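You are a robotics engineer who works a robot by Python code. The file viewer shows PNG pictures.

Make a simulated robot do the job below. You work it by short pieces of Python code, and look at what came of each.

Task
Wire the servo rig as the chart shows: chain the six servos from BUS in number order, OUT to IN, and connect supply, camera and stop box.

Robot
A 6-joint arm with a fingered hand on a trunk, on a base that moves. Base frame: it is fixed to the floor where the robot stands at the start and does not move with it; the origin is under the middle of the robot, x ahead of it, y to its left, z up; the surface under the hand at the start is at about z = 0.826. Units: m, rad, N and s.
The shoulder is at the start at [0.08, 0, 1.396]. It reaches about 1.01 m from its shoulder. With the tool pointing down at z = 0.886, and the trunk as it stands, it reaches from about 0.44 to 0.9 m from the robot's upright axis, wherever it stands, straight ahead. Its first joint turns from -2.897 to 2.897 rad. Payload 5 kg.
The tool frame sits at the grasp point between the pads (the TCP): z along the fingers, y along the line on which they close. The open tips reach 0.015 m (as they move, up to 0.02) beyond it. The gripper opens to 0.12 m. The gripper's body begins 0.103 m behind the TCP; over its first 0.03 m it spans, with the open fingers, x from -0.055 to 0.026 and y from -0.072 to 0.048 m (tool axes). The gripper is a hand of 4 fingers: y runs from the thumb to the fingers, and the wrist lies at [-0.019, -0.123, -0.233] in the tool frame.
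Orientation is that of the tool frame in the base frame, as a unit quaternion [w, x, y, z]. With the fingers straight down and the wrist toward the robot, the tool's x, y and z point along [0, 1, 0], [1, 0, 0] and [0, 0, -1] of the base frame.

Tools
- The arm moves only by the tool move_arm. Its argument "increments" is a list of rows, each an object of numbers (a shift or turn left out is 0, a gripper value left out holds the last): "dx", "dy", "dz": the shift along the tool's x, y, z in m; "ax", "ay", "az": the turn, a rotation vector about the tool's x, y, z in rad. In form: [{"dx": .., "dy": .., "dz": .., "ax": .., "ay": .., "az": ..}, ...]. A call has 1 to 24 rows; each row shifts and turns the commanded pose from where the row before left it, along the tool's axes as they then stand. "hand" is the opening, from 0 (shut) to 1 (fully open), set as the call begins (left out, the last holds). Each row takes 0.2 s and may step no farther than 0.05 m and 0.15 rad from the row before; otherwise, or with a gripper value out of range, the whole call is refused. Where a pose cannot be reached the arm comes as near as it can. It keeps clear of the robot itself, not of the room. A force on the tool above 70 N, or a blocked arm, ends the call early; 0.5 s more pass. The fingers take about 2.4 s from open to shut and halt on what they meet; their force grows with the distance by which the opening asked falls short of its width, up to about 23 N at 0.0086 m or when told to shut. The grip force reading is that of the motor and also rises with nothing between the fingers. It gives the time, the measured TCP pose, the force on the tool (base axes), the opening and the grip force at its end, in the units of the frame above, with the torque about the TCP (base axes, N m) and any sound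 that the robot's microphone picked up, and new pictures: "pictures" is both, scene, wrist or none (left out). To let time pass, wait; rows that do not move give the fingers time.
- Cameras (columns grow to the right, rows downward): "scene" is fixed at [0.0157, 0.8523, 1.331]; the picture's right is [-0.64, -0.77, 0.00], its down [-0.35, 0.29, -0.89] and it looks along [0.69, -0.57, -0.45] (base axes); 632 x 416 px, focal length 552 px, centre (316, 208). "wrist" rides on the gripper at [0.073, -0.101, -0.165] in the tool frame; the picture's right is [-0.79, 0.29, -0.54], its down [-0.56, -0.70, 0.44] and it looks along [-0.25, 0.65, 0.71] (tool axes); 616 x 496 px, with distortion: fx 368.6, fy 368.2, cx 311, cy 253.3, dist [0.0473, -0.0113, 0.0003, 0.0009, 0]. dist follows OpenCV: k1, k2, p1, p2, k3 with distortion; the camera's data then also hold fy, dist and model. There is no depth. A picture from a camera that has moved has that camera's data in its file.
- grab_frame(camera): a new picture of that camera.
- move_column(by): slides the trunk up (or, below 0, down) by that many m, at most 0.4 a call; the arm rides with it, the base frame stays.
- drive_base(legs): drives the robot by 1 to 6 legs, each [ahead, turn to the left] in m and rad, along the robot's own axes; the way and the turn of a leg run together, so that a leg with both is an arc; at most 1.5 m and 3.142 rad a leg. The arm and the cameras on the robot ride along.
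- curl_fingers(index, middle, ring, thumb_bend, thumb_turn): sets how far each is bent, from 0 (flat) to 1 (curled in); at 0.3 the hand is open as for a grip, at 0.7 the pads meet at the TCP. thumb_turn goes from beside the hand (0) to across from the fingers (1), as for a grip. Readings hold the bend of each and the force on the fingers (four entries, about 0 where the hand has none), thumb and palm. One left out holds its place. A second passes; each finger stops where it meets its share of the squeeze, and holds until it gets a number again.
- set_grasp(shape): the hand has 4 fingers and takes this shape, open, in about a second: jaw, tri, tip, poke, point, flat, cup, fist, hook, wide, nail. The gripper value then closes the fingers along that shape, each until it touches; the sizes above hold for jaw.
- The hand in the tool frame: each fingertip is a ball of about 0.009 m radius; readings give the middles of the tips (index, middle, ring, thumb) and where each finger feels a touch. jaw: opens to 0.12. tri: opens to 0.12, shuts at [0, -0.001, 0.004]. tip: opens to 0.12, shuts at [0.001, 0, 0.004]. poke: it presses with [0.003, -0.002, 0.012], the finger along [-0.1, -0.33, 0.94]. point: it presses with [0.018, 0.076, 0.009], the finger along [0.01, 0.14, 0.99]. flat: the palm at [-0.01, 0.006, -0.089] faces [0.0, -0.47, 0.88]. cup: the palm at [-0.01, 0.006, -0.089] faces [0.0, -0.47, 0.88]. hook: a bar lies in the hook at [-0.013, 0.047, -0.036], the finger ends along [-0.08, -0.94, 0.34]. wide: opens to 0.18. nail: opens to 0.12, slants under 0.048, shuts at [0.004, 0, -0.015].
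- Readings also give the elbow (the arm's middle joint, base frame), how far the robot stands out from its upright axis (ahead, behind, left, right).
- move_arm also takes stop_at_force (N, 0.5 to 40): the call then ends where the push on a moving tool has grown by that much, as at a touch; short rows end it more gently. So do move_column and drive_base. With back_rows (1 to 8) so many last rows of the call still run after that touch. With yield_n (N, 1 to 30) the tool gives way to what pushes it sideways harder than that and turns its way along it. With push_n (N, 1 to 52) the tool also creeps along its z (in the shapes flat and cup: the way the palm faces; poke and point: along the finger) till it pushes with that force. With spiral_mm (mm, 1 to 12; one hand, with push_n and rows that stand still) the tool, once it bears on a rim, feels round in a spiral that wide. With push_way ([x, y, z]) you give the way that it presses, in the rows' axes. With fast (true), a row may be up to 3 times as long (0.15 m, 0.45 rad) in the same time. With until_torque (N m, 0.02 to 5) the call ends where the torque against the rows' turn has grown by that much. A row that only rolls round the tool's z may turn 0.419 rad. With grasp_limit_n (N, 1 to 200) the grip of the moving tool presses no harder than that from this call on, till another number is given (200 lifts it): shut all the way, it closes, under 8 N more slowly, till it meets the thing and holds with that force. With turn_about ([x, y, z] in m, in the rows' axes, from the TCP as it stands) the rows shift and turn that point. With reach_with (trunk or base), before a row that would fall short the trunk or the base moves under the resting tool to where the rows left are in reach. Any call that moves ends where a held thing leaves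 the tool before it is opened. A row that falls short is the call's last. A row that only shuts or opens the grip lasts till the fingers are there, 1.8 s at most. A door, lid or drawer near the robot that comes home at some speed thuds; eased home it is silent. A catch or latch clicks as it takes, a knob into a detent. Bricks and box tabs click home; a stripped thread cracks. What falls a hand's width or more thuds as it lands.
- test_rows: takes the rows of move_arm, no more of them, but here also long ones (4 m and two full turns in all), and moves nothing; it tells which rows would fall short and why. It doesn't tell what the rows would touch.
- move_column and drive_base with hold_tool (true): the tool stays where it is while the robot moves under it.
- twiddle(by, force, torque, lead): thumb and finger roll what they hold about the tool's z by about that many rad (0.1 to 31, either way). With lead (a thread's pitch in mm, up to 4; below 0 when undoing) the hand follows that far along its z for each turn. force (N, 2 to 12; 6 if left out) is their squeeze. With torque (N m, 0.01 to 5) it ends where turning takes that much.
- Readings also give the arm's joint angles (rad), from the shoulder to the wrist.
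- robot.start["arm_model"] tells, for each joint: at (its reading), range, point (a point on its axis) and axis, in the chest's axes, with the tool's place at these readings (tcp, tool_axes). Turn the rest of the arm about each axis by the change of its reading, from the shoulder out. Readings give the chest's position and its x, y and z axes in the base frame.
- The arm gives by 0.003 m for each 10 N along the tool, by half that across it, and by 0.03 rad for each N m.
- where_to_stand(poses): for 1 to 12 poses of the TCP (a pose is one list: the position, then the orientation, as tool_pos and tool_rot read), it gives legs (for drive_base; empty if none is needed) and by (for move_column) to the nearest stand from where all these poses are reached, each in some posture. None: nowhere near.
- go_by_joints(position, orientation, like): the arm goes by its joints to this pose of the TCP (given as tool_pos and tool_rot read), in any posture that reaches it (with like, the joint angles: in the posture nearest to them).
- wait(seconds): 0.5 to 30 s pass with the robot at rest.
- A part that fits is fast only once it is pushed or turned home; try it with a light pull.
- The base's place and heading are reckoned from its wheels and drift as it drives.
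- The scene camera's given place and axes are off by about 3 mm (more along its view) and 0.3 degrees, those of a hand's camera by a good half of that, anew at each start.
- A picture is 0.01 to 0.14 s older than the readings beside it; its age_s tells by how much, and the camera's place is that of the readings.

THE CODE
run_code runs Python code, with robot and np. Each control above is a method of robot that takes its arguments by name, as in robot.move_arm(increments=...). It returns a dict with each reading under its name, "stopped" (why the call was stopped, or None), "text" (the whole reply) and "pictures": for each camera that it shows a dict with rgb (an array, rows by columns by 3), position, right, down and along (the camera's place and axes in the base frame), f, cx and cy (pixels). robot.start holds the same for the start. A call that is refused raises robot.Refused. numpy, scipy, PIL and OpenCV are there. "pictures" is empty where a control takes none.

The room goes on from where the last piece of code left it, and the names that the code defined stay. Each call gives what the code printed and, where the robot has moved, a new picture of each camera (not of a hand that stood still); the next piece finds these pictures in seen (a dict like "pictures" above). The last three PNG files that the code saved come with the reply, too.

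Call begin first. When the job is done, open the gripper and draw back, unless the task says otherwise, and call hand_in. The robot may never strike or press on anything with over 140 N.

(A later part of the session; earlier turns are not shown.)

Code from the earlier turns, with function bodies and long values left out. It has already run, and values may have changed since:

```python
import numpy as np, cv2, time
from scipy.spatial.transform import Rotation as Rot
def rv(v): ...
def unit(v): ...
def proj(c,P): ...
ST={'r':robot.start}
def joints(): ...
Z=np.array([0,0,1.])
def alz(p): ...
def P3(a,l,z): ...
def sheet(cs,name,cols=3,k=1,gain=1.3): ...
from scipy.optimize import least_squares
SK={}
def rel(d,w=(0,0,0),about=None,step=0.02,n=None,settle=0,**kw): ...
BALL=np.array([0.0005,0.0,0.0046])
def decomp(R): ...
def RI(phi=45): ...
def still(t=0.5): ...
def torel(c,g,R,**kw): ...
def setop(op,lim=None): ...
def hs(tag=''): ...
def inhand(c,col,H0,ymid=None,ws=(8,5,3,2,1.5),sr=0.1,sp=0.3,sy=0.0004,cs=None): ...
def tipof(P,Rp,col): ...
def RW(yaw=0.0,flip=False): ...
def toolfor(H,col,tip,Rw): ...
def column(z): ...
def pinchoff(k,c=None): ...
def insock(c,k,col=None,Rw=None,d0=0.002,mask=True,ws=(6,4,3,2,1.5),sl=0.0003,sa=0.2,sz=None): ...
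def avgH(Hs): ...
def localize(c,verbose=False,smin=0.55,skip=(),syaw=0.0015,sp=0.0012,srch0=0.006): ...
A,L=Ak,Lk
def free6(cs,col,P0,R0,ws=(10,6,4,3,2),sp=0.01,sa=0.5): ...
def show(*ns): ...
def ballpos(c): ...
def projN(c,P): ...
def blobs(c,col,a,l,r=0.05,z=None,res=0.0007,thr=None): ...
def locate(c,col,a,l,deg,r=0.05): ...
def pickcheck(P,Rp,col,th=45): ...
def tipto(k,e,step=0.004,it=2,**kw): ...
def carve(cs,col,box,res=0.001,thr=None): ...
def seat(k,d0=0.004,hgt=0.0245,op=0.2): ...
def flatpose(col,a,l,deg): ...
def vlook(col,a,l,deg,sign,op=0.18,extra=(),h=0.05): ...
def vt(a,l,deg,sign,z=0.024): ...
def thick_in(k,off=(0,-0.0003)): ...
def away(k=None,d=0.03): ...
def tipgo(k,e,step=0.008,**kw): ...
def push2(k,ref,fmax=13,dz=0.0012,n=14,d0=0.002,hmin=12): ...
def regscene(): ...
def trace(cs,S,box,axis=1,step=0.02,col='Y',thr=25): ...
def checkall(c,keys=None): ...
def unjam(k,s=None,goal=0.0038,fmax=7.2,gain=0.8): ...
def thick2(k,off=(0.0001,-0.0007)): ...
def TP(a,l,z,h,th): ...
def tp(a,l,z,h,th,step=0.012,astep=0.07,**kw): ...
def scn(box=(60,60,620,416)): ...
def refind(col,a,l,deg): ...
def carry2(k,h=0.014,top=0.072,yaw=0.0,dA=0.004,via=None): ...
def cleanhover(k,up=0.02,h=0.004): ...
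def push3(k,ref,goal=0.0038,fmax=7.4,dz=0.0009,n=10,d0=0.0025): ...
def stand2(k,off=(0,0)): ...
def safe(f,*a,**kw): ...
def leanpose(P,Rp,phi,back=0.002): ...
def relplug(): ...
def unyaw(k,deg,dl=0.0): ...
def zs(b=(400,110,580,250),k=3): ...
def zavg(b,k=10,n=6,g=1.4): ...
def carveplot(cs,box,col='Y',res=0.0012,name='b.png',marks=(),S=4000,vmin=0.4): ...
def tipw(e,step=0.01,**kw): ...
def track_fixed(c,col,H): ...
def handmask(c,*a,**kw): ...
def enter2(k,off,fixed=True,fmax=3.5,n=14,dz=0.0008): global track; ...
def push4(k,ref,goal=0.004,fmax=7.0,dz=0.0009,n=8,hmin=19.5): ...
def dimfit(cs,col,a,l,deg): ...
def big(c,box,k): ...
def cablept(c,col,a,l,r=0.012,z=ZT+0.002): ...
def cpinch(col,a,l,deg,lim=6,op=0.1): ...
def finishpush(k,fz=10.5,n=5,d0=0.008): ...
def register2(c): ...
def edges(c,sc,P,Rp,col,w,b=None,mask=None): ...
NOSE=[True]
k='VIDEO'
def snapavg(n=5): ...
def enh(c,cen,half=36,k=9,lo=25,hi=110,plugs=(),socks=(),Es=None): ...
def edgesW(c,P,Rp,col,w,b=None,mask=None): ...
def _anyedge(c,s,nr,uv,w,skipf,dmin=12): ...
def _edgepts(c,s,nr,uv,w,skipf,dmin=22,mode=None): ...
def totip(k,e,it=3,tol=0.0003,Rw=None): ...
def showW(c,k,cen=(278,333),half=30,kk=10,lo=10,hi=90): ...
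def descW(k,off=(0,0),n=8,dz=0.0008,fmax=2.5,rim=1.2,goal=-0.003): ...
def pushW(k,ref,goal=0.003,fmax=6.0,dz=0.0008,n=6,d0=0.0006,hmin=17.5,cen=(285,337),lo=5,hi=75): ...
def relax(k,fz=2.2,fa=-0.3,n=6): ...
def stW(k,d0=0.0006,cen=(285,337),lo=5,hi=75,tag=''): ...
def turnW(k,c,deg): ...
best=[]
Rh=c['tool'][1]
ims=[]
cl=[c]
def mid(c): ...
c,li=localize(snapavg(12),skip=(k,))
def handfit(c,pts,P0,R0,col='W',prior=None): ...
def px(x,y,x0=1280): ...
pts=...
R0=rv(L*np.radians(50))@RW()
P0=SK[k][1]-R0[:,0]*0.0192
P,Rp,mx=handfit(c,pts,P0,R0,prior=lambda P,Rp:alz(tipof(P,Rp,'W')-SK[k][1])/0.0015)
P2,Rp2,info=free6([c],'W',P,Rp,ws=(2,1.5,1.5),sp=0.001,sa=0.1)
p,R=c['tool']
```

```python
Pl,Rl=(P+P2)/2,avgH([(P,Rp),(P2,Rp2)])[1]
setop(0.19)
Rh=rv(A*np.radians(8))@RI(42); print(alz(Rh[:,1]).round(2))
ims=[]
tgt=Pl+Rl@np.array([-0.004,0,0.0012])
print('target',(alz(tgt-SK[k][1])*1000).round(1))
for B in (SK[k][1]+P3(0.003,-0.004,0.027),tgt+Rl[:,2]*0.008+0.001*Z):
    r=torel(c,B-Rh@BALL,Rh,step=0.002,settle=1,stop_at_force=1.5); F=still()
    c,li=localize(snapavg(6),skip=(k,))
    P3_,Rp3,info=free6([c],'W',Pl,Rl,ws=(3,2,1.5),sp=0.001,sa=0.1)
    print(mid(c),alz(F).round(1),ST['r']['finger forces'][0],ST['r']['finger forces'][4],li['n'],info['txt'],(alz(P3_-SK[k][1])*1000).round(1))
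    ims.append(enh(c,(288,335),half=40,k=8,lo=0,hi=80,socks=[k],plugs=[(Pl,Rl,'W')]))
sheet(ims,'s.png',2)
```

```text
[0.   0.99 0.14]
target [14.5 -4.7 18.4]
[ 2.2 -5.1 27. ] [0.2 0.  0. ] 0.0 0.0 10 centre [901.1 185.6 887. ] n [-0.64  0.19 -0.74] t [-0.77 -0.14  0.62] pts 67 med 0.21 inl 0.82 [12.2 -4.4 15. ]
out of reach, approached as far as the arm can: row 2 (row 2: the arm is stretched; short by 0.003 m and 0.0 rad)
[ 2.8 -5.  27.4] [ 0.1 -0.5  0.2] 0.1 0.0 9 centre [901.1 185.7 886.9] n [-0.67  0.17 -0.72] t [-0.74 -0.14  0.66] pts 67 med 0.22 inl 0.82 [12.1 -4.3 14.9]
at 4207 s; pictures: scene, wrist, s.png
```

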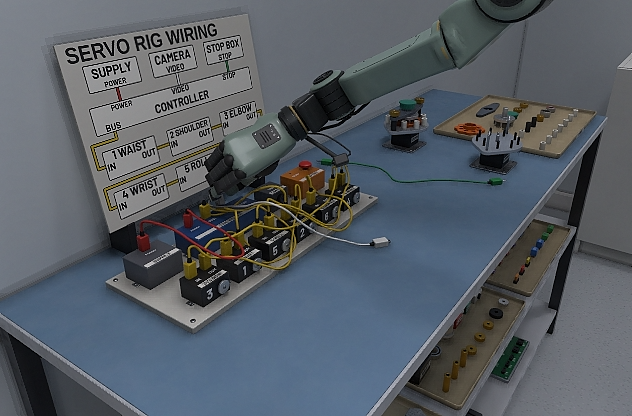

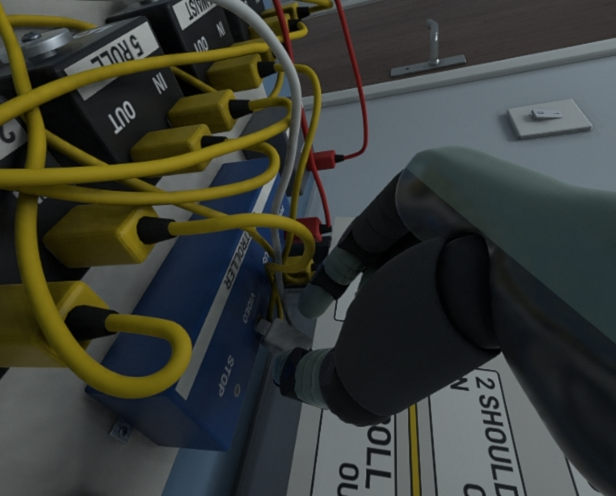

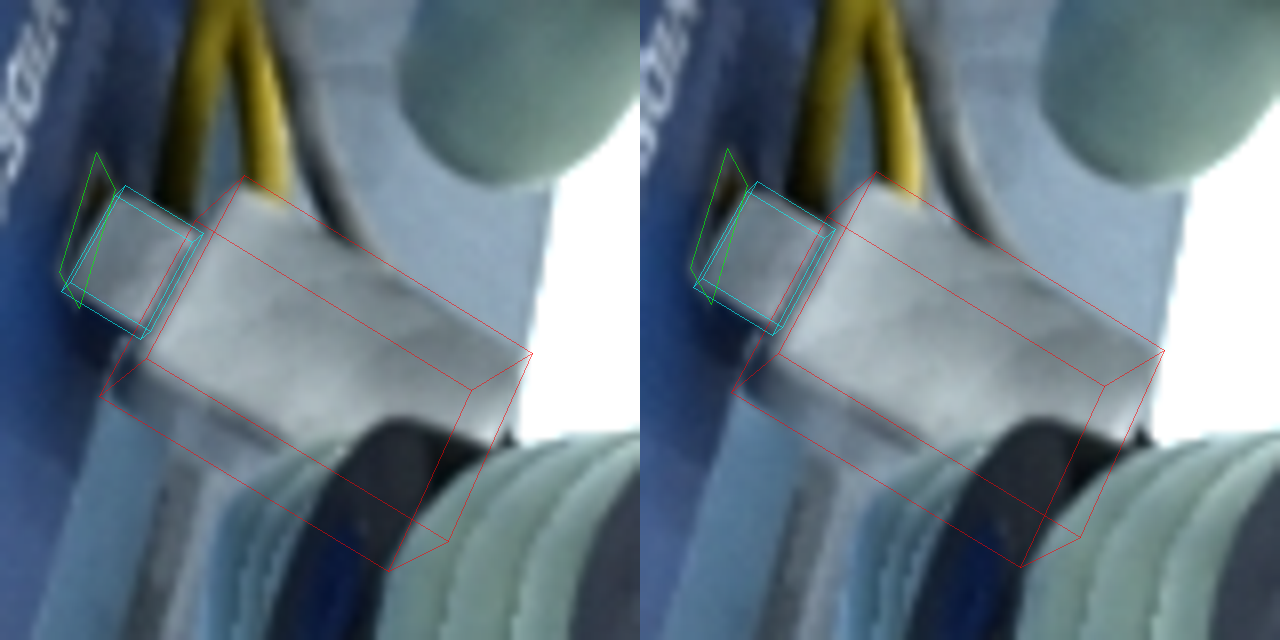

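```python
Pl,Rl=avgH([(Pl,Rl),(P3_,Rp3)])
rel(-0.012*A+0.012*Z,step=0.003,settle=1,stop_at_force=1.5); print(joints().round(2))
column(1.42); still()
c,li=localize(snapavg(6),skip=(k,)); print(mid(c),li['n'],li['d'])
P3_,Rp3,info=free6([c],'W',Pl,Rl,ws=(4,3,2,1.5),sp=0.001,sa=0.1); print(info['txt'],(alz(P3_-SK[k][1])*1000).round(1))
sheet([enh(c,(280,330),half=40,k=8,lo=0,hi=80,socks=[k],plugs=[(Pl,Rl,'W')])],'s.png',1)
```

```text
[-0.06  0.68  0.    0.64  1.08 -0.82 -2.29]
chest z 1.4223 [-0.065, 0.607, 0.0, 1.005, 0.88, -0.981, -1.976]
[-9.6 -3.9 39.5] 12 [ 0.0002 -0.0004 -0.0002  0.0001 -0.     -0.001 ]
centre [901.1 185.6 887.1] n [-0.65  0.19 -0.74] t [-0.76 -0.14  0.63] pts 67 med 0.17 inl 0.90 [12.1 -4.5 15. ]
at 4211 s; pictures: scene, wrist, s.png
```

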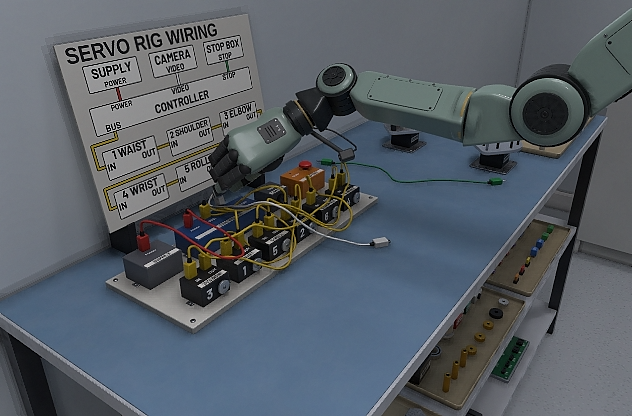

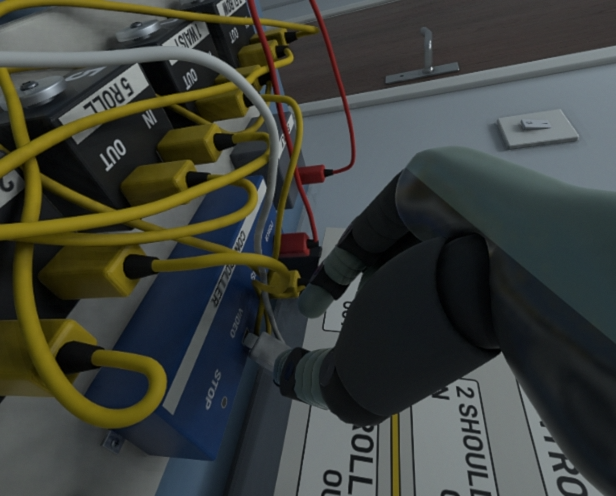

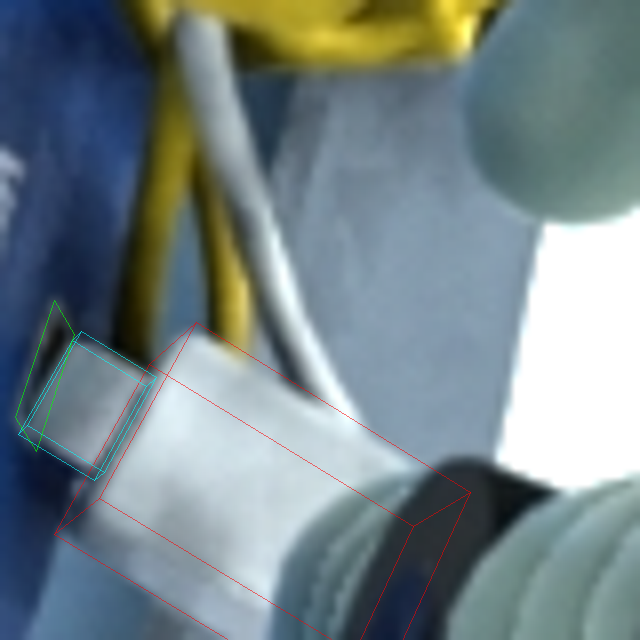

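```python
Pl,Rl=avgH([(Pl,Rl),(P3_,Rp3)]); ims=[]
tgt=Pl+Rl@np.array([-0.0055,0,0.0008]); print('target',(alz(tgt-SK[k][1])*1000).round(1))
for B in (tgt+Rl[:,2]*0.009,tgt+Rl[:,2]*0.004,tgt):
    r=torel(c,B-Rh@BALL,Rh,step=0.002,settle=1,stop_at_force=1.5); F=still()
    c,li=localize(snapavg(6),skip=(k,))
    P3_,Rp3,info=free6([c],'W',Pl,Rl,ws=(3,2,1.5),sp=0.001,sa=0.1)
    print(mid(c),alz(F).round(1),ST['r']['finger forces'][0],ST['r']['finger forces'][4],li['n'],info['txt'],(alz(P3_-SK[k][1])*1000).round(1))
    ims.append(enh(c,(288,335),half=40,k=8,lo=0,hi=80,socks=[k],plugs=[(Pl,Rl,'W')]))
    if np.linalg.norm(P3_-Pl)>0.002 or r['stopped']: break
sheet(ims,'s.png',3)
```

```text
target [15.3 -5.4 19.4]
[ 9.6 -7.4 25. ] [ 0.1 -0.3 -0. ] 0.1 0.0 8 centre [900.1 185.  887.8] n [-0.63  0.2  -0.75] t [-0.78 -0.18  0.6 ] pts 81 med 0.24 inl 0.88 [11.1 -5.  15.7]
[12.1 -5.8 22.5] [-0.1  0.2  0.4] 0.1 0.0 8 centre [899.9 184.8 887.9] n [-0.62  0.2  -0.76] t [-0.79 -0.16  0.6 ] pts 83 med 0.17 inl 0.90 [11.  -5.2 15.8]
[15.  -5.1 18.4] [0.4 0.2 0.2] 0.1 0.0 8 centre [899.7 184.6 888. ] n [-0.64  0.19 -0.75] t [-0.77 -0.17  0.61] pts 77 med 0.17 inl 0.92 [10.8 -5.4 15.9]
at 4218 s; pictures: scene, wrist, s.png
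```

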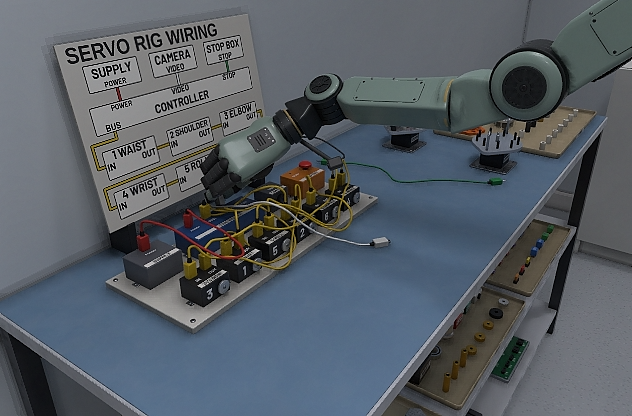

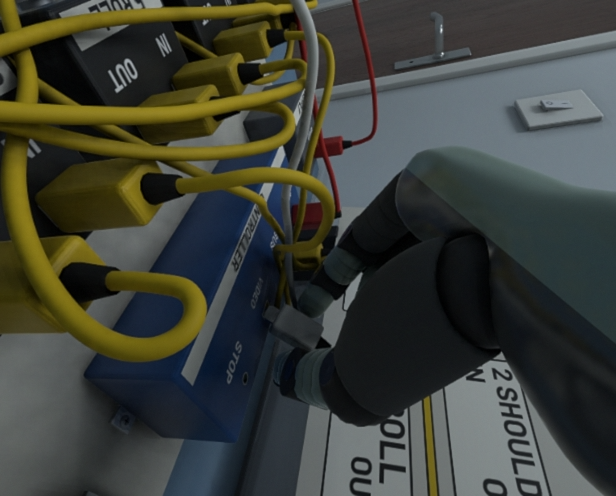

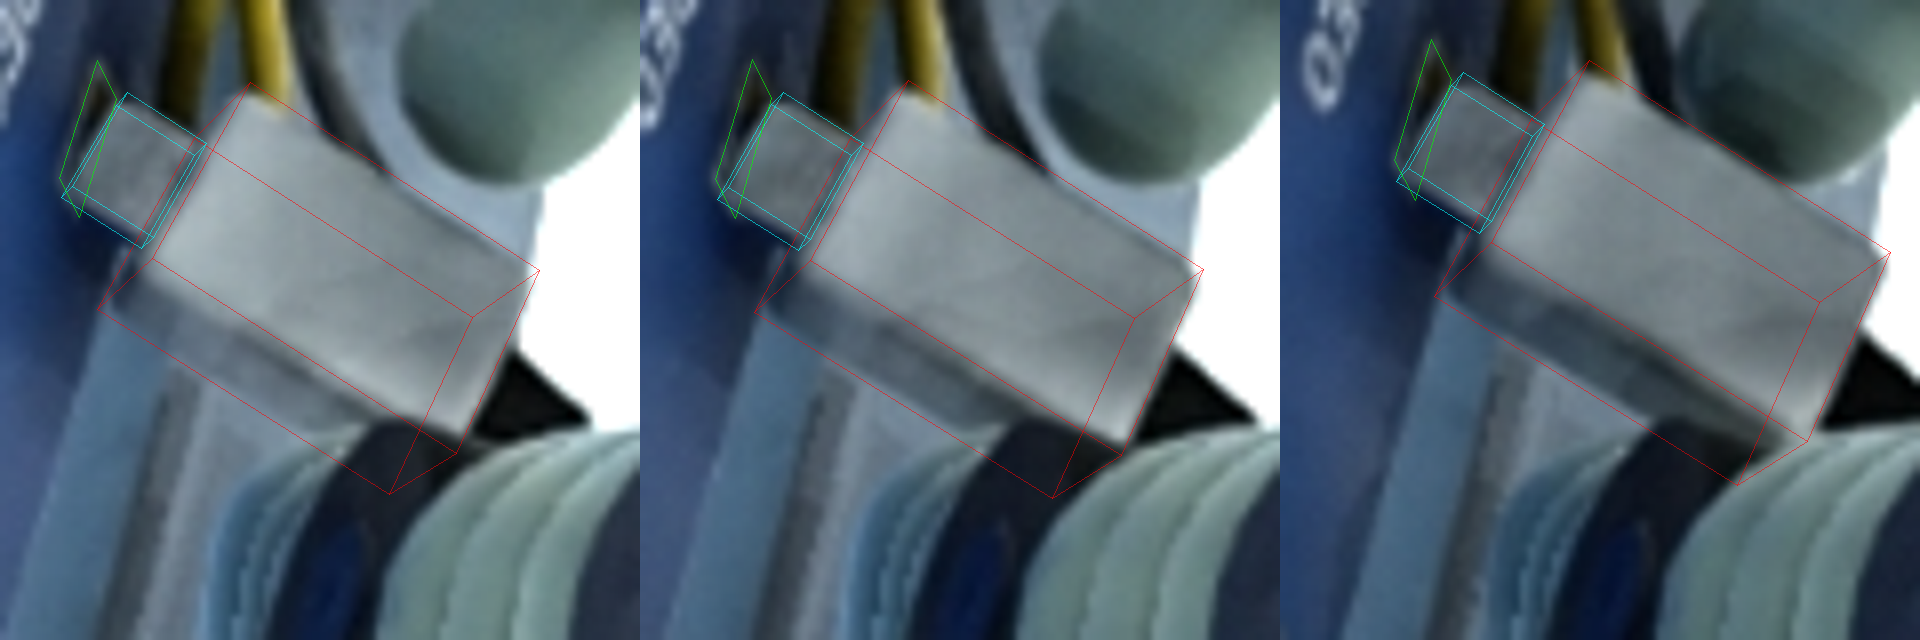

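```python
setop(0,5); still(1.5); hs('pinched'); ST['centred']=True
ym=pinch(6,True); c,li=localize(snapavg(6),skip=(k,)); p0,R0=c['tool']
H0=(R0.T@((Pl+P3_)/2-p0),R0.T@Rp3)
H,info=inhand(c,'W',H0,ymid=ym,sy=0.0002,sp=0.15,sr=0.2,ws=(6,4,3,2,1.5)); print(info['txt']); P,Rp=info['world']
print((alz(P-SK[k][1])*1000).round(1),alz(Rp[:,0]).round(2),alz(Rp[:,1]).round(2),(alz(tipof(P,Rp,'W')-SK[k][1])*1000).round(1))
sheet([enh(c,(288,335),half=40,k=8,lo=0,hi=80,socks=[k]),enh(c,(288,335),half=40,k=8,lo=0,hi=80,socks=[k],plugs=[(P,Rp,'W')],Es=info['Es'][0])],'s.png',2)
```

```text
pinched z 0.8957 F [-0.1  0.5  0.4] ff [5.4, 0.1, 0.0, 4.9] w 0.0097 tips [0.0024, 0.0154, 0.005] [0.0007, -0.0159, 0.0041] ['touch: [[0.0017, 0.0093, 0.0062], -, -, [-0.0006, -0.008, 0.0033]]']
in hand: centre [5.1 0.8 4.5] pitch 10.3 w [ 0.067 -0.998  0.006] pinch at(n,w,t) [-3.9 -0.1 -0.8] n=74 med 0.15 inl 0.97
[11.5 -3.9 15.7] [-0.61  0.18 -0.77] [-0.05 -0.98 -0.19] [-0.2 -0.5  0.9]
at 4223 s; pictures: scene, wrist, s.png
```

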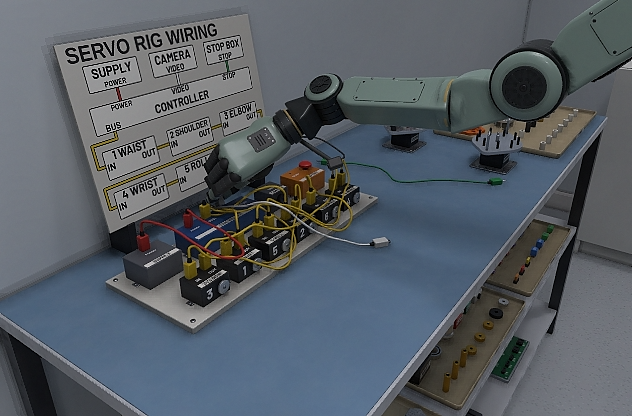

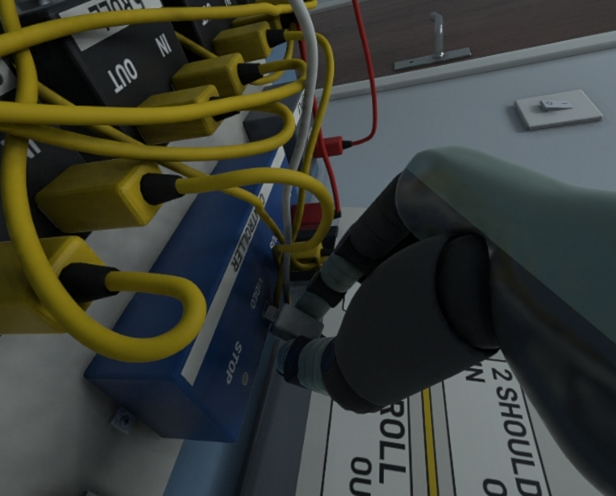

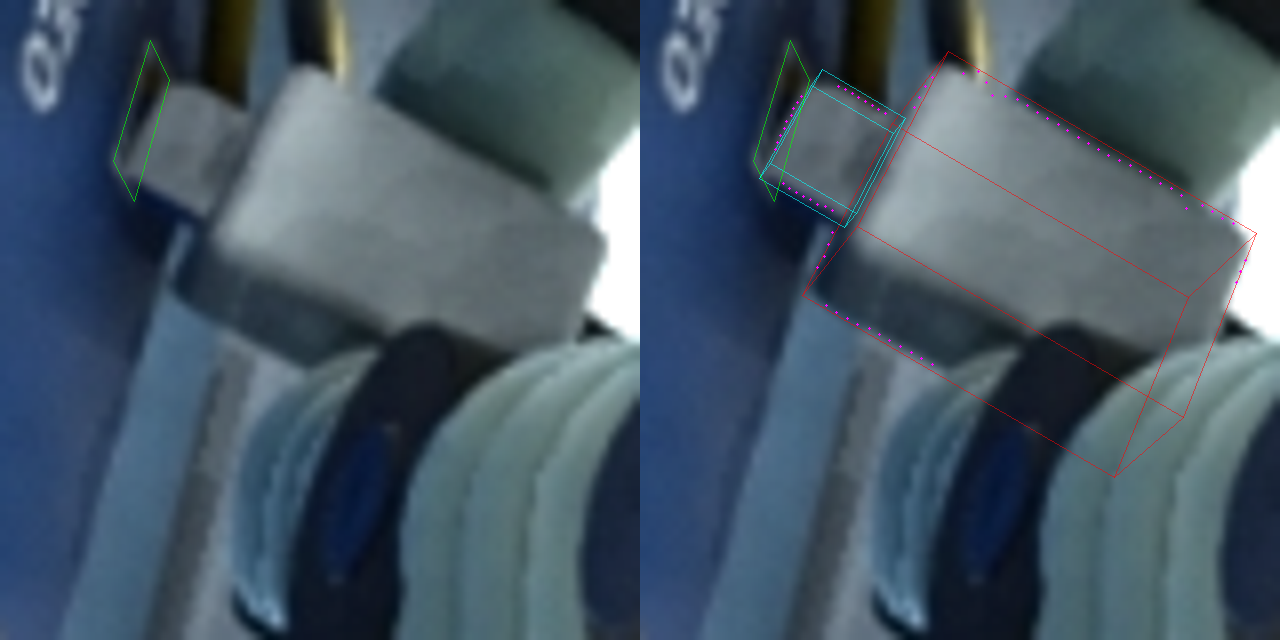

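```python
ST['H']=H; T0=SK[k][1]+P3(0,0,0.0002); ims=[]
def handstate(sp=0.2,ws=(5,3,2,1.5),Rguess=None,tag=''):
    F=still(); ym=pinch(3,True); c,li=localize(snapavg(4),skip=(k,)); p0,R0=c['tool']; H0=ST['H']
    if Rguess is not None:
        loc=H0[1].T@(ym-H0[0]); Rg=R0.T@Rguess; H0=(ym-Rg@loc,Rg)
    H,info=inhand(c,ST['col'],H0,ymid=ym,sy=0.0002,sp=sp,sr=0.1,ws=ws); P,Rp=info['world']
    e=alz(tipof(P,Rp,ST['col'])-SK[k][1])
    print(tag,'F',alz(F).round(1),'tip',(e*1000).round(1),'n',alz(Rp[:,0]).round(2),'w',alz(Rp[:,1]).round(2),info['txt'][8:])
    return dict(c=c,H=H,P=P,Rp=Rp,e=e,F=F,ym=ym,info=info,im=enh(c,(288,335),half=40,k=6,lo=0,hi=80,socks=[k],plugs=[(P,Rp,ST['col'])]))
# first unroll about the tip
Rw1=rv(L*np.radians(38.5))@RW()
Rh2=(Rw1@Rp.T)@c['tool'][1]; print(decomp(Rh2))
p,R=toolfor(H,'W',T0+0.0003*Z,Rw1); r=torel(c,p,R,step=0.0015,settle=1,stop_at_force=2.5); print(r['stopped'])
s=handstate(); ST['H']=s['H']; ims.append(s['im'])
sheet(ims,'s.png',1)
```

```text
(np.float64(182.6419527195144), np.float64(-0.7178736329330504), array([ 0.0368,  0.0006, -0.0321]))
None
 F [-0.  -0.   0.1] tip [ 0.8 -1.3  0.3] n [-0.59 -0.02 -0.8 ] w [ 0.04 -1.   -0.01]  centre [5.2 0.2 4.3] pitch 12.3 w [ 0.038 -0.999  0.037] pinch at(n,w,t) [-4.   0.  -0.9] n=72 med 0.14 inl 0.96
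at 4225 s; pictures: scene, wrist, s.png
```

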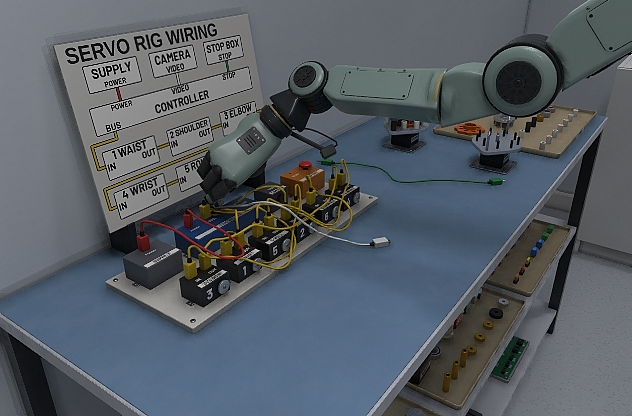

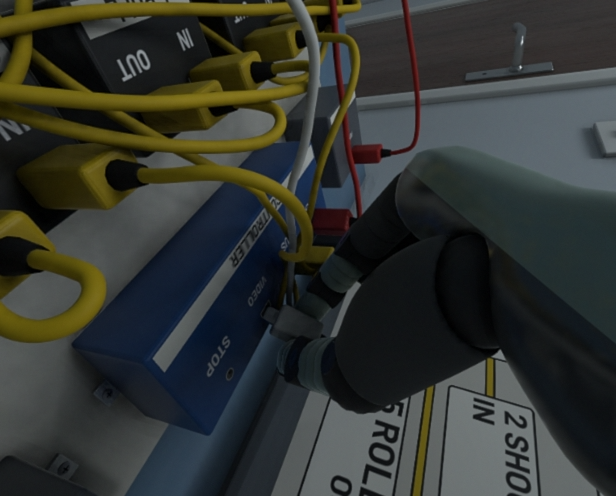

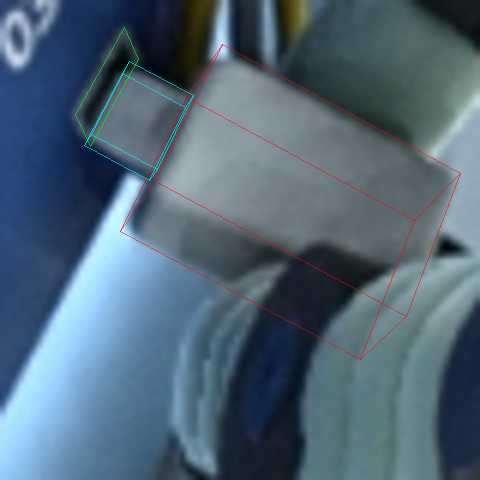

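```python
rel(P3(-0.0008,0.0013,0),n=2,settle=1); s=handstate(); ims=[s['im']]
for i in range(4):
    if s['F']@-s['Rp'][:,0]>0.9: break
    d=s['Rp'][:,0]*0.0005-Z*0.0003-L*s['e'][1]*0.6
    rel(d,n=2,settle=1); s=handstate()
ims.append(s['im']); ST['H']=s['H']
def lean(s): return np.degrees(np.arctan2(-s['Rp'][:,0]@A,-s['Rp'][2,0]))
print(lean(s))
for i in range(2):
    a0=lean(s); a1=a0-7; tip=tipof(s['P'],s['Rp'],'W'); pm=s['c']['tool'][0]+s['c']['tool'][1]@s['ym']
    v=pm-tip; v2=rv(L*np.radians(a1-a0))@v; Fn=s['F']@-s['Rp'][:,0]
    rel(v2-v+unit(v2)*np.clip((Fn-1.3)*0.0005,-0.0006,0.001)-L*s['e'][1]*0.4,n=3,settle=1)
    s=handstate(Rguess=rv(L*np.radians((a1-a0)*0.6))@s['Rp'],tag='lean'); ST['H']=s['H']; ims.append(s['im']); print(lean(s))
sheet(ims,'s.png',4)
```

```text
F [ 0.9 -1.8  2.2] tip [ 0.3 -0.8  0.4] n [-0.61 -0.04 -0.79] w [ 0.05 -1.    0.01]  centre [4.7 0.3 4.8] pitch 10.7 w [ 0.022 -0.999  0.024] pinch at(n,w,t) [-4.1 -0.1 -0.8] n=77 med 0.11 inl 0.95
37.93700798600495
lean F [ 0.8 -0.2 -0.1] tip [-2.2 -0.6  2.4] n [-0.59 -0.06 -0.8 ] w [ 0.08 -1.    0.01]  centre [5.  0.2 4.9] pitch 12.4 w [-0.002 -0.999  0.044] pinch at(n,w,t) [-4.1 -0.  -0.5] n=78 med 0.13 inl 0.95
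36.30973975503968
lean F [ 0.2 -0.9 -0. ] tip [-5.5 -0.8  3.9] n [-0.63 -0.08 -0.77] w [ 0.08 -1.    0.04]  centre [ 5.2 -0.2  4.3] pitch 9.8 w [-0.02  -1.     0.023] pinch at(n,w,t) [-3.9  0.1 -1. ] n=76 med 0.18 inl 0.96
38.95929864636014
at 4232 s; pictures: scene, wrist, s.png
```

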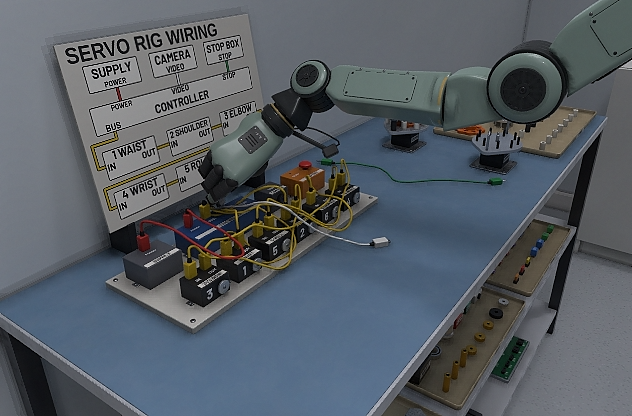

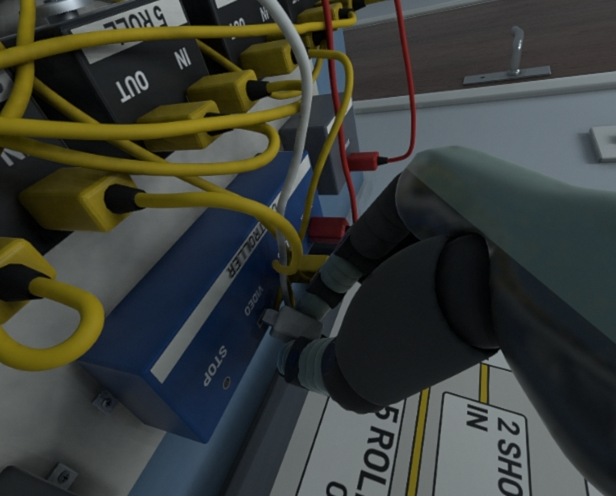

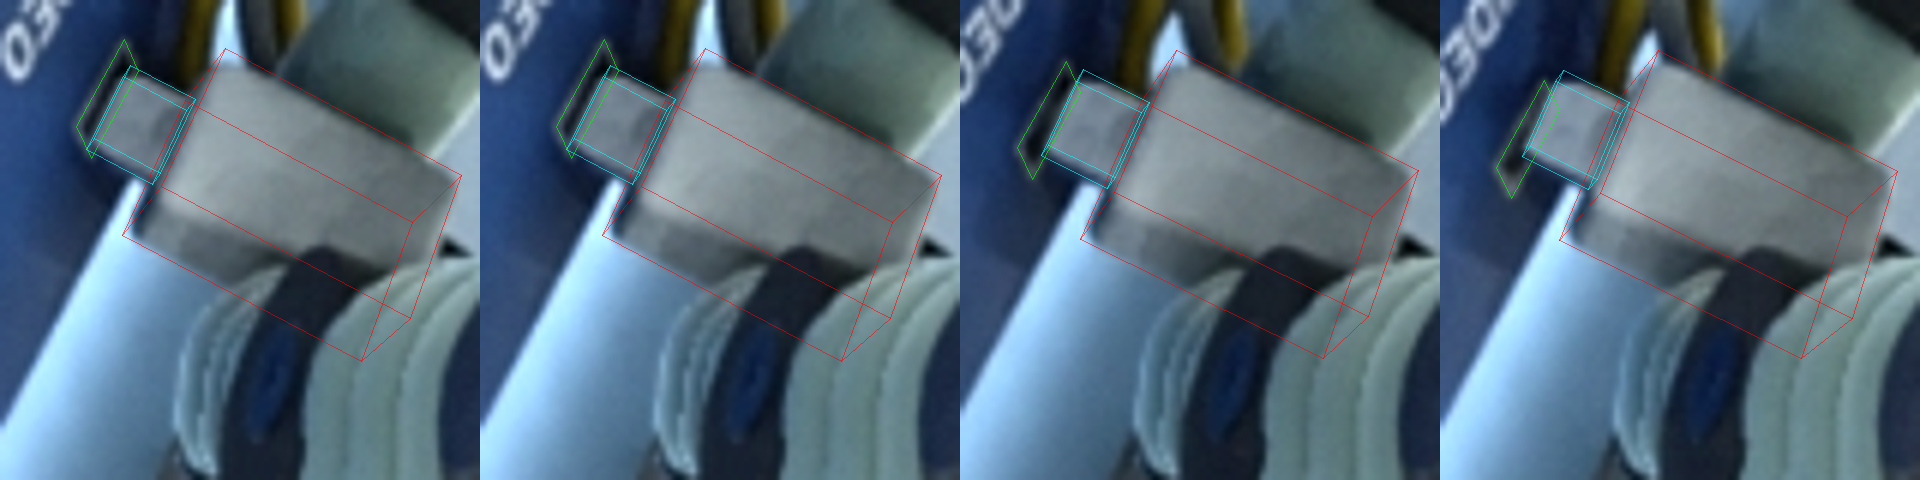

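```python
Hc=s['H']; Rk=s['c']['tool'][1]; c=s['c']; ims=[]
def tipgo(c,e,H,R=None,step=0.003,f=2.0):
    R=c['tool'][1] if R is None else R
    r=torel(c,SK[k][1]+P3(*e)-R@tipof(*H,ST['col']),R,step=step,settle=1,stop_at_force=f)
    if r['stopped']: print('stopped')
    return localize(snapavg(2),skip=(k,))[0]
Rk=(rv(L*np.radians(lean(s)))@RW()@s['Rp'].T)@Rk
c=tipgo(c,(0.0,-0.022,0.007),Hc,Rk); c=tipgo(c,(0.016,-0.024,0.005),Hc,Rk); c=tipgo(c,(0.015,-0.024,-0.0028),Hc,Rk)
s=handstate(); ims.append(s['im']); ST['H']=s['H']
for i in range(5):
    rel(-0.0012*A,n=2,settle=1); s=handstate(); ST['H']=s['H']
    if s['F']@A>0.7 or lean(s)<33: break
ims.append(s['im']); print(lean(s))
sheet(ims,'s.png',2)
```

```text
F [ 0.4 -0.2 -0.2] tip [ 13.2 -27.5  -1.1] n [-0.7  -0.08 -0.71] w [ 0.11 -0.99  0.  ]  centre [ 5.3 -0.4  3.9] pitch 4.7 w [-0.102 -0.991  0.088] pinch at(n,w,t) [-4.3 -0.1 -0.6] n=73 med 0.19 inl 0.91
 F [-0.1  0.1 -0.4] tip [ 11.1 -27.2  -0.1] n [-0.74 -0.11 -0.67] w [ 0.13 -0.99  0.02]  centre [ 5.5 -0.8  3.2] pitch 1.6 w [-0.127 -0.988  0.091] pinch at(n,w,t) [-4.7 -0.1 -1.5] n=62 med 0.16 inl 0.94
 F [ 0.  -0.   0.4] tip [ 10.  -28.    0.2] n [-0.75 -0.12 -0.65] w [ 0.14 -0.99  0.02]  centre [ 5.5 -0.9  3.2] pitch 0.2 w [-0.139 -0.986  0.094] pinch at(n,w,t) [-4.8 -0.  -1.4] n=61 med 0.17 inl 0.89
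 F [-0.3  0.  -0.1] tip [  5.7 -30.1   2.7] n [-0.82 -0.19 -0.55] w [ 0.23 -0.97 -0.01]  centre [ 5.8 -1.5  1.8] pitch -7.0 w [-0.186 -0.966  0.177] pinch at(n,w,t) [-5.4 -0.  -2.3] n=65 med 0.16 inl 0.86
 F [ 0.3 -0.1  0.1] tip [ 10.3 -25.7  -3.8] n [-0.59 -0.04 -0.8 ] w [ 0.1  -0.99 -0.03]  centre [ 5.5 -0.6  3.9] pitch 12.6 w [-0.078 -0.991  0.109] pinch at(n,w,t) [-4.5 -0.  -1.7] n=61 med 0.22 inl 0.94
 F [ 0.8 -0.3  0. ] tip [ 10.2 -25.7  -3.5] n [-0.58 -0.06 -0.82] w [ 0.12 -0.99 -0.01]  centre [ 5.2 -0.3  4.5] pitch 13.9 w [-0.104 -0.989  0.108] pinch at(n,w,t) [-3.9 -0.1 -0.9] n=63 med 0.21 inl 0.86
35.253004541119914
at 4249 s; pictures: scene, wrist, s.png
```

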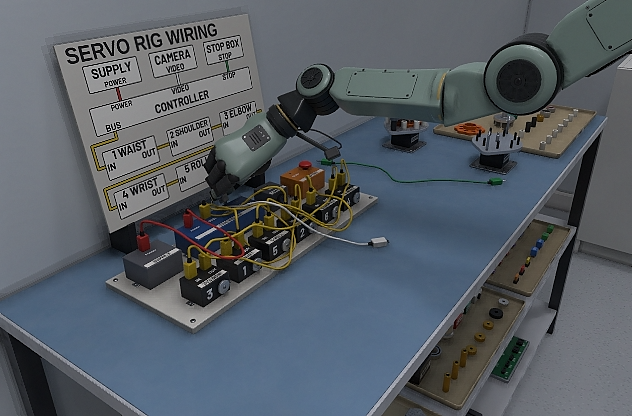

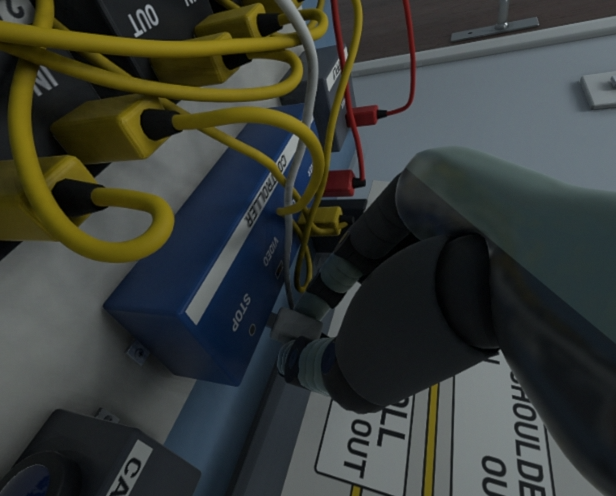

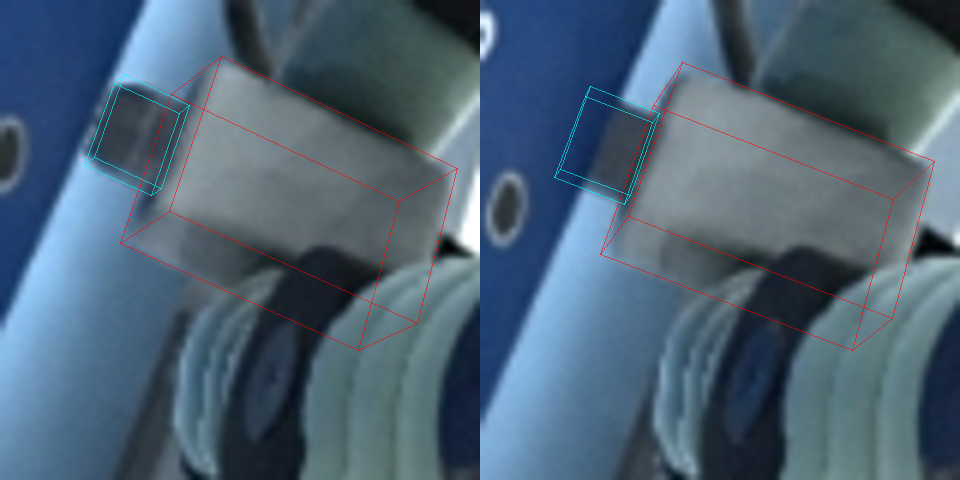

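```python
ims=[]; NOSE[0]=False
for i in range(8):
    pinch(3,True); e,c=pinchoff(k); F=alz(still()); print(e.round(1),F.round(1),ST['r']['finger forces'][0])
    ims.append(enh(c,(288,335),half=40,k=6,lo=0,hi=80))
    if e[0]<13.0 or np.linalg.norm(F)>3: break
    h=np.sqrt(23.0**2-min(max(e[0]-2.2-12.3,0),20)**2)-3.8
    rel(P3(-min(0.0022,(e[0]-12.3)/1000),0,np.clip((h-e[2])/1000,-0.0005,0.001)),n=2,settle=1)
sheet(ims,'s.png',4)
```

```text
[ 24.6 -24.1  15. ] [ 1.  -0.2  0.2] 5.2
[ 23.3 -24.2  15.5] [ 0.9 -0.1  0. ] 5.1
[ 20.8 -24.6  16.9] [0.8 0.  0.4] 5.2
[ 18.8 -25.   17.7] [ 1.2 -0.1 -0.3] 5.2
[ 16.  -24.9  18.5] [ 0.9 -0.2 -0.7] 5.4
[ 15.  -23.9  19.6] [0.9 0.3 0.3] 5.3
[ 11.7 -24.1  19.6] [ 1.1 -0.2  0.4] 5.2
at 4263 s; pictures: scene, wrist, s.png
```

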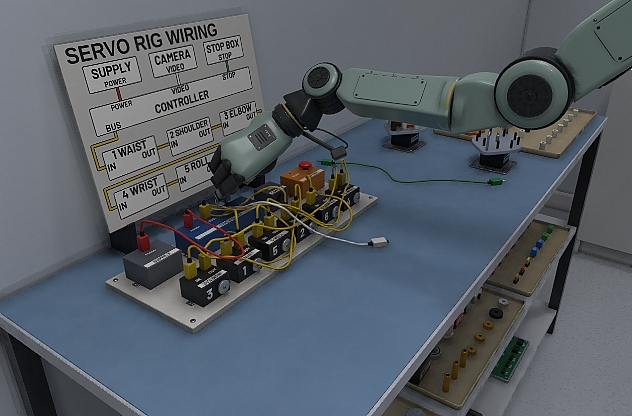

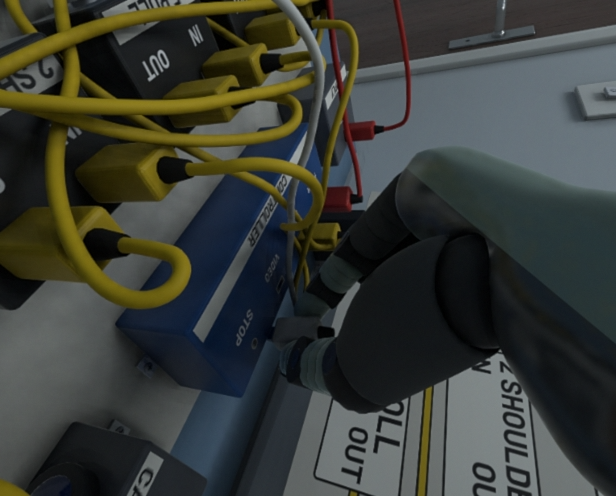

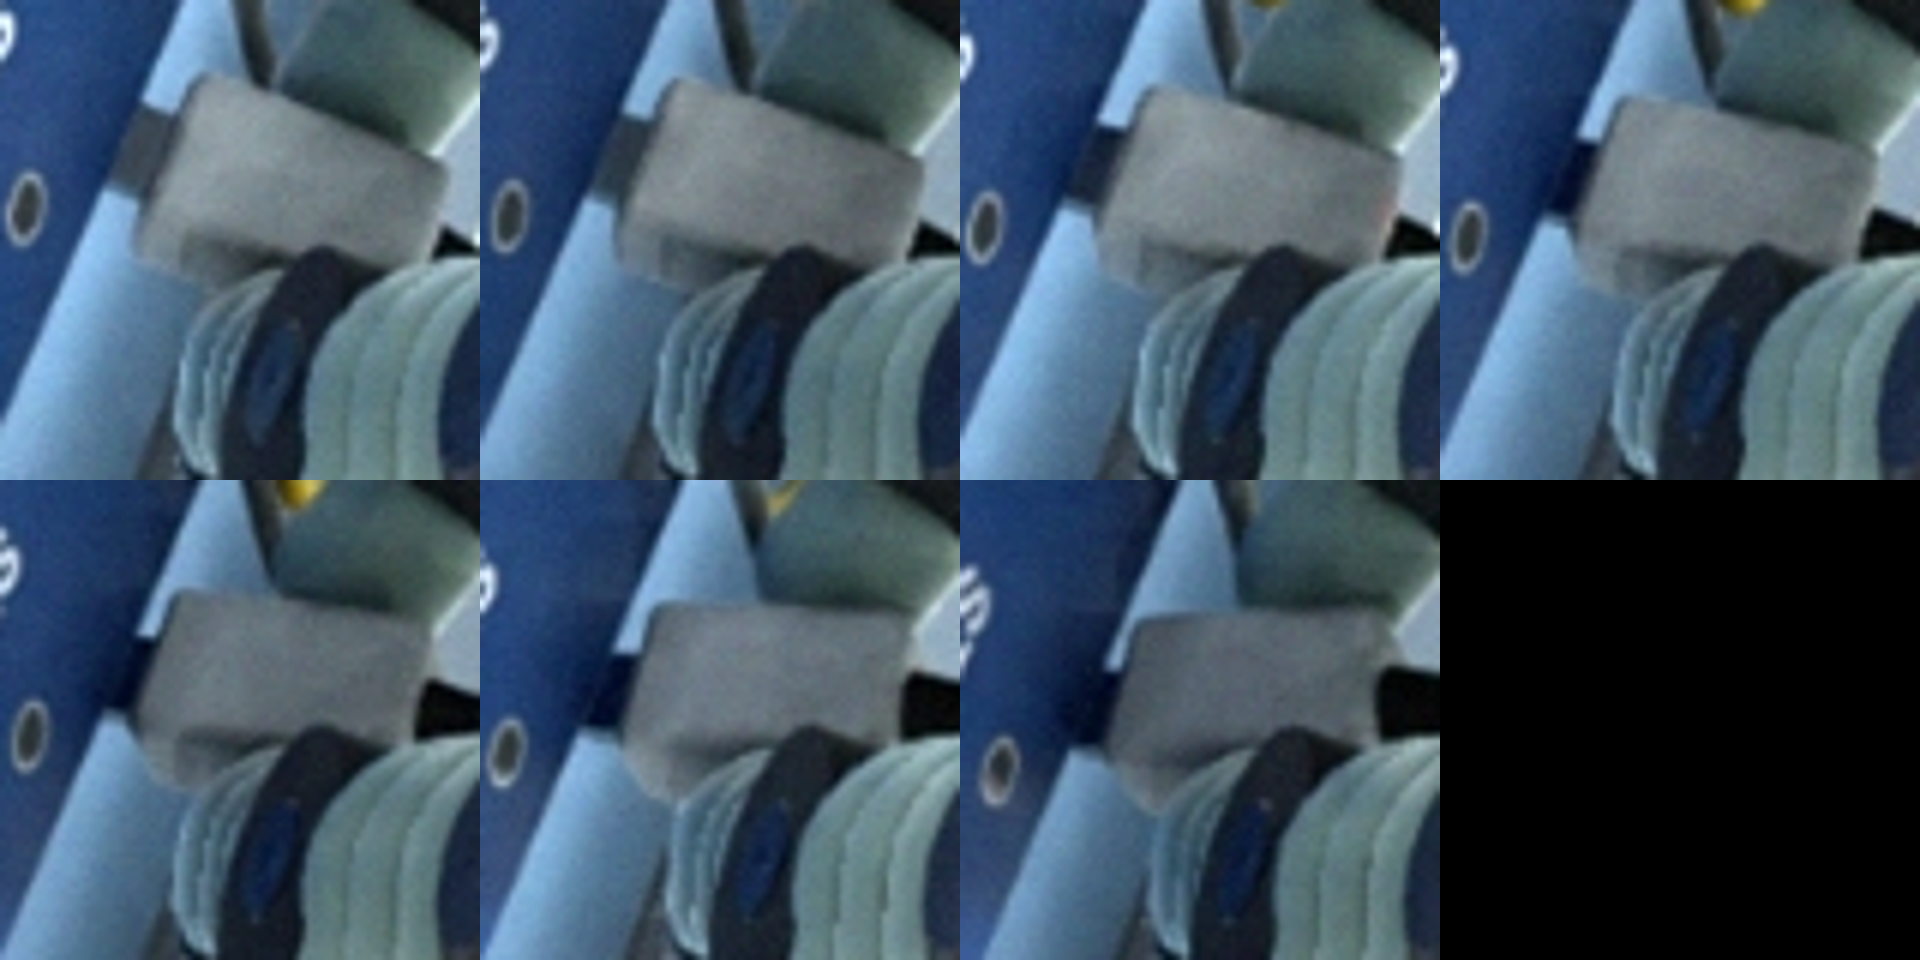

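```python
setop(0,12); still(1.0); rel(0.002*A,n=2); rel(0.003*A+0.007*Z,step=0.003,settle=1); still(); hs('held')
NOSE[0]=True
ym=pinch(10,True); Hs=[]
for i in range(2):
    c,li=localize(snapavg(6),skip=(k,)); p0,R0=c['tool']; Rg=R0.T@RW(); H0=(ym-Rg@np.array([-0.004,0,-0.0008]),Rg)
    H,info=inhand(c,'W',H0,ymid=ym,sy=0.00015,sp=0.1,sr=0.08,ws=(5,3,2,1.5,1.2)); print(info['txt']); P,Rp=info['world']; Hs.append(H)
    print((alz(tipof(P,Rp,'W')-SK[k][1])*1000).round(2),np.degrees(alz(Rot.from_matrix(Rp@RW().T).as_rotvec())).round(1),(tipof(*H,'W')*1000).round(2),np.sqrt(np.diag(info['cov'])).round(4))
sheet([enh(c,(292,333),lo=5,hi=85),enh(c,(292,333),lo=5,hi=85,plugs=[(P,Rp,'W')],socks=[k],Es=info['Es'][0])],'s.png',2)
```

```text
held z 0.9028 F [-0.1  0.5 -0.1] ff [12.1, 0.0, 0.0, 12.3] w 0.0074 tips [0.0014, 0.014, 0.0046] [-0.0002, -0.0156, 0.0037] ['touch: [[0.0009, 0.008, 0.0054], -, -, [-0.0002, -0.0072, 0.0044]]']
in hand: centre [ 2.9 -0.   7.1] pitch 50.9 w [-0.061 -0.998 -0.019] pinch at(n,w,t) [-3.7 -0.  -0.3] n=51 med 0.24 inl 0.88
[ 17.4  -24.7    2.84] [-3.2 -1.7  0.4] [15.01 -1.08 22.  ] [0.0001 0.0002 0.0003 0.0475 0.0189 0.0146]
in hand: centre [ 3.  -0.   7.3] pitch 51.9 w [-0.057 -0.998 -0.009] pinch at(n,w,t) [-3.9 -0.  -0.3] n=51 med 0.23 inl 0.87
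[ 17.79 -24.46   2.6 ] [-2.6 -2.7  0.7] [14.87 -0.83 22.43] [0.0001 0.0002 0.0003 0.0442 0.019  0.015 ]
at 4271 s; pictures: scene, wrist, s.png
```

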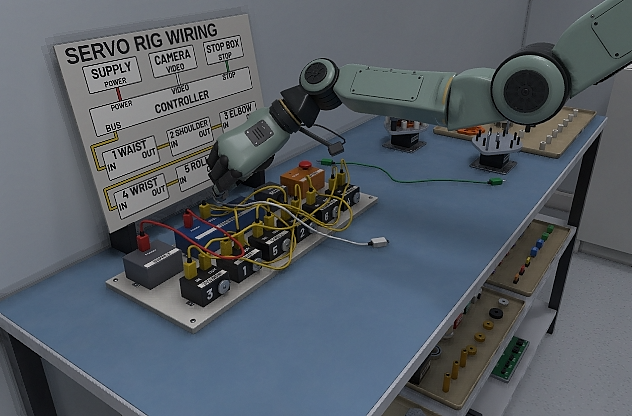

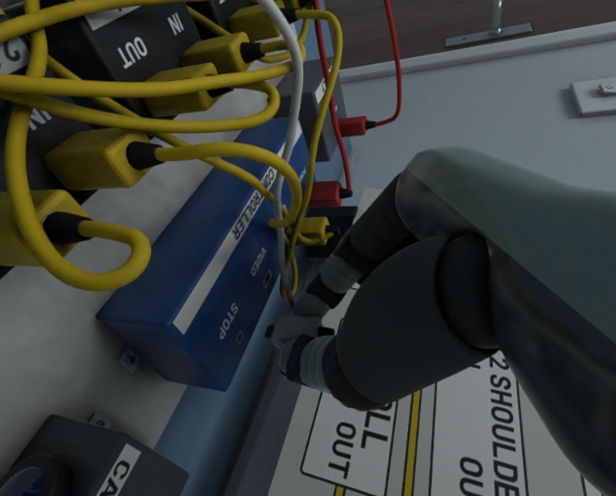

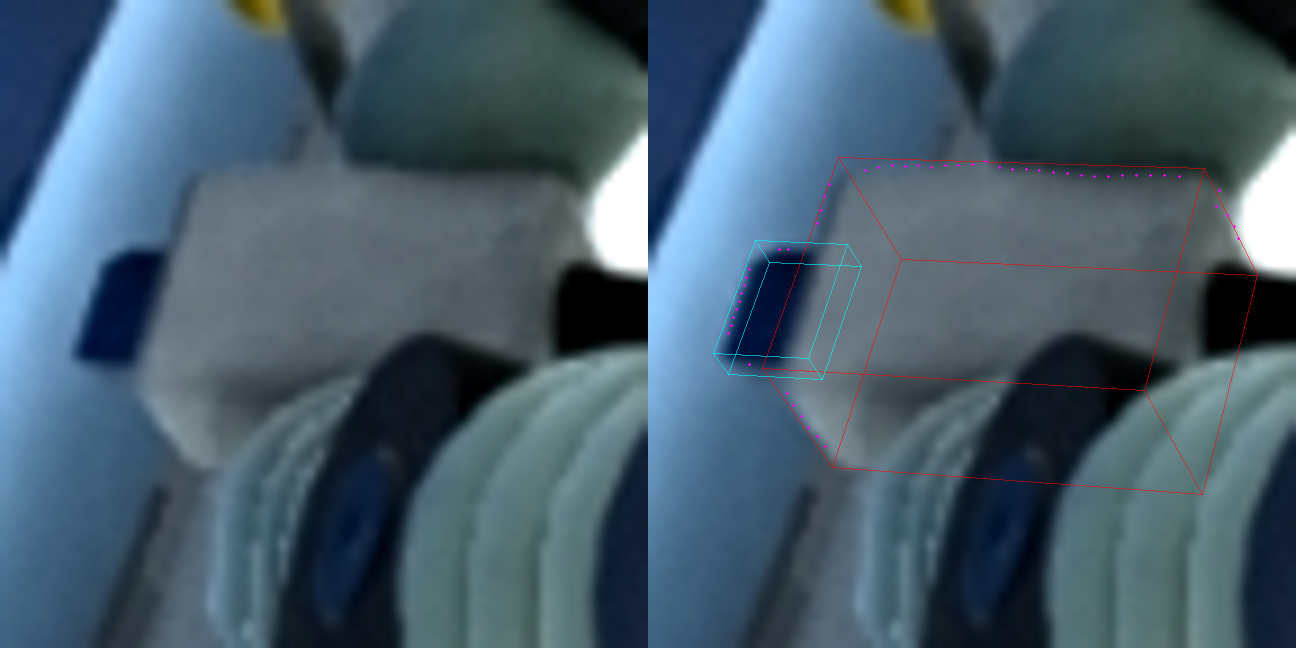

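```python
ST['H']=avgH(Hs); ims=[]
for e in ((0.012,-0.024,0.007),(-0.002,-0.020,0.006),(-0.001,0.0,0.005)):
    c=totip(k,np.array(e),it=1)
c=totip(k,np.array([0,0,0.002]))
c,li=localize(snapavg(8),skip=(k,))
sheet([enh(c,(280,328),half=32,k=10,lo=0,hi=75),showW(c,k,cen=(280,328),half=32,lo=0,hi=75)],'s.png',2); hs('h')
```

```text
tip [ 11.28 -24.84   6.76] F [ 0.1 -0.1  0. ] lm 7
tip [ -1.5  -20.07   6.75] F [-0.6 -0.1 -0.1] lm 10
tip [-1.01  0.7   5.29] F [-0.1 -0.2  0.2] lm 11
tip [0.15 0.19 1.68] F [-0.1 -0.2 -0.1] lm 11
h z 0.9020 F [-0.  -0.2 -0. ] ff [12.1, 0.1, 0.0, 12.2] w 0.0074 tips [0.0014, 0.014, 0.0046] [-0.0002, -0.0156, 0.0037] ['touch: [[0.0011, 0.0073, 0.0055], -, -, [-0.0002, -0.0082, 0.0038]]']
at 4279 s; pictures: scene, wrist, s.png
```

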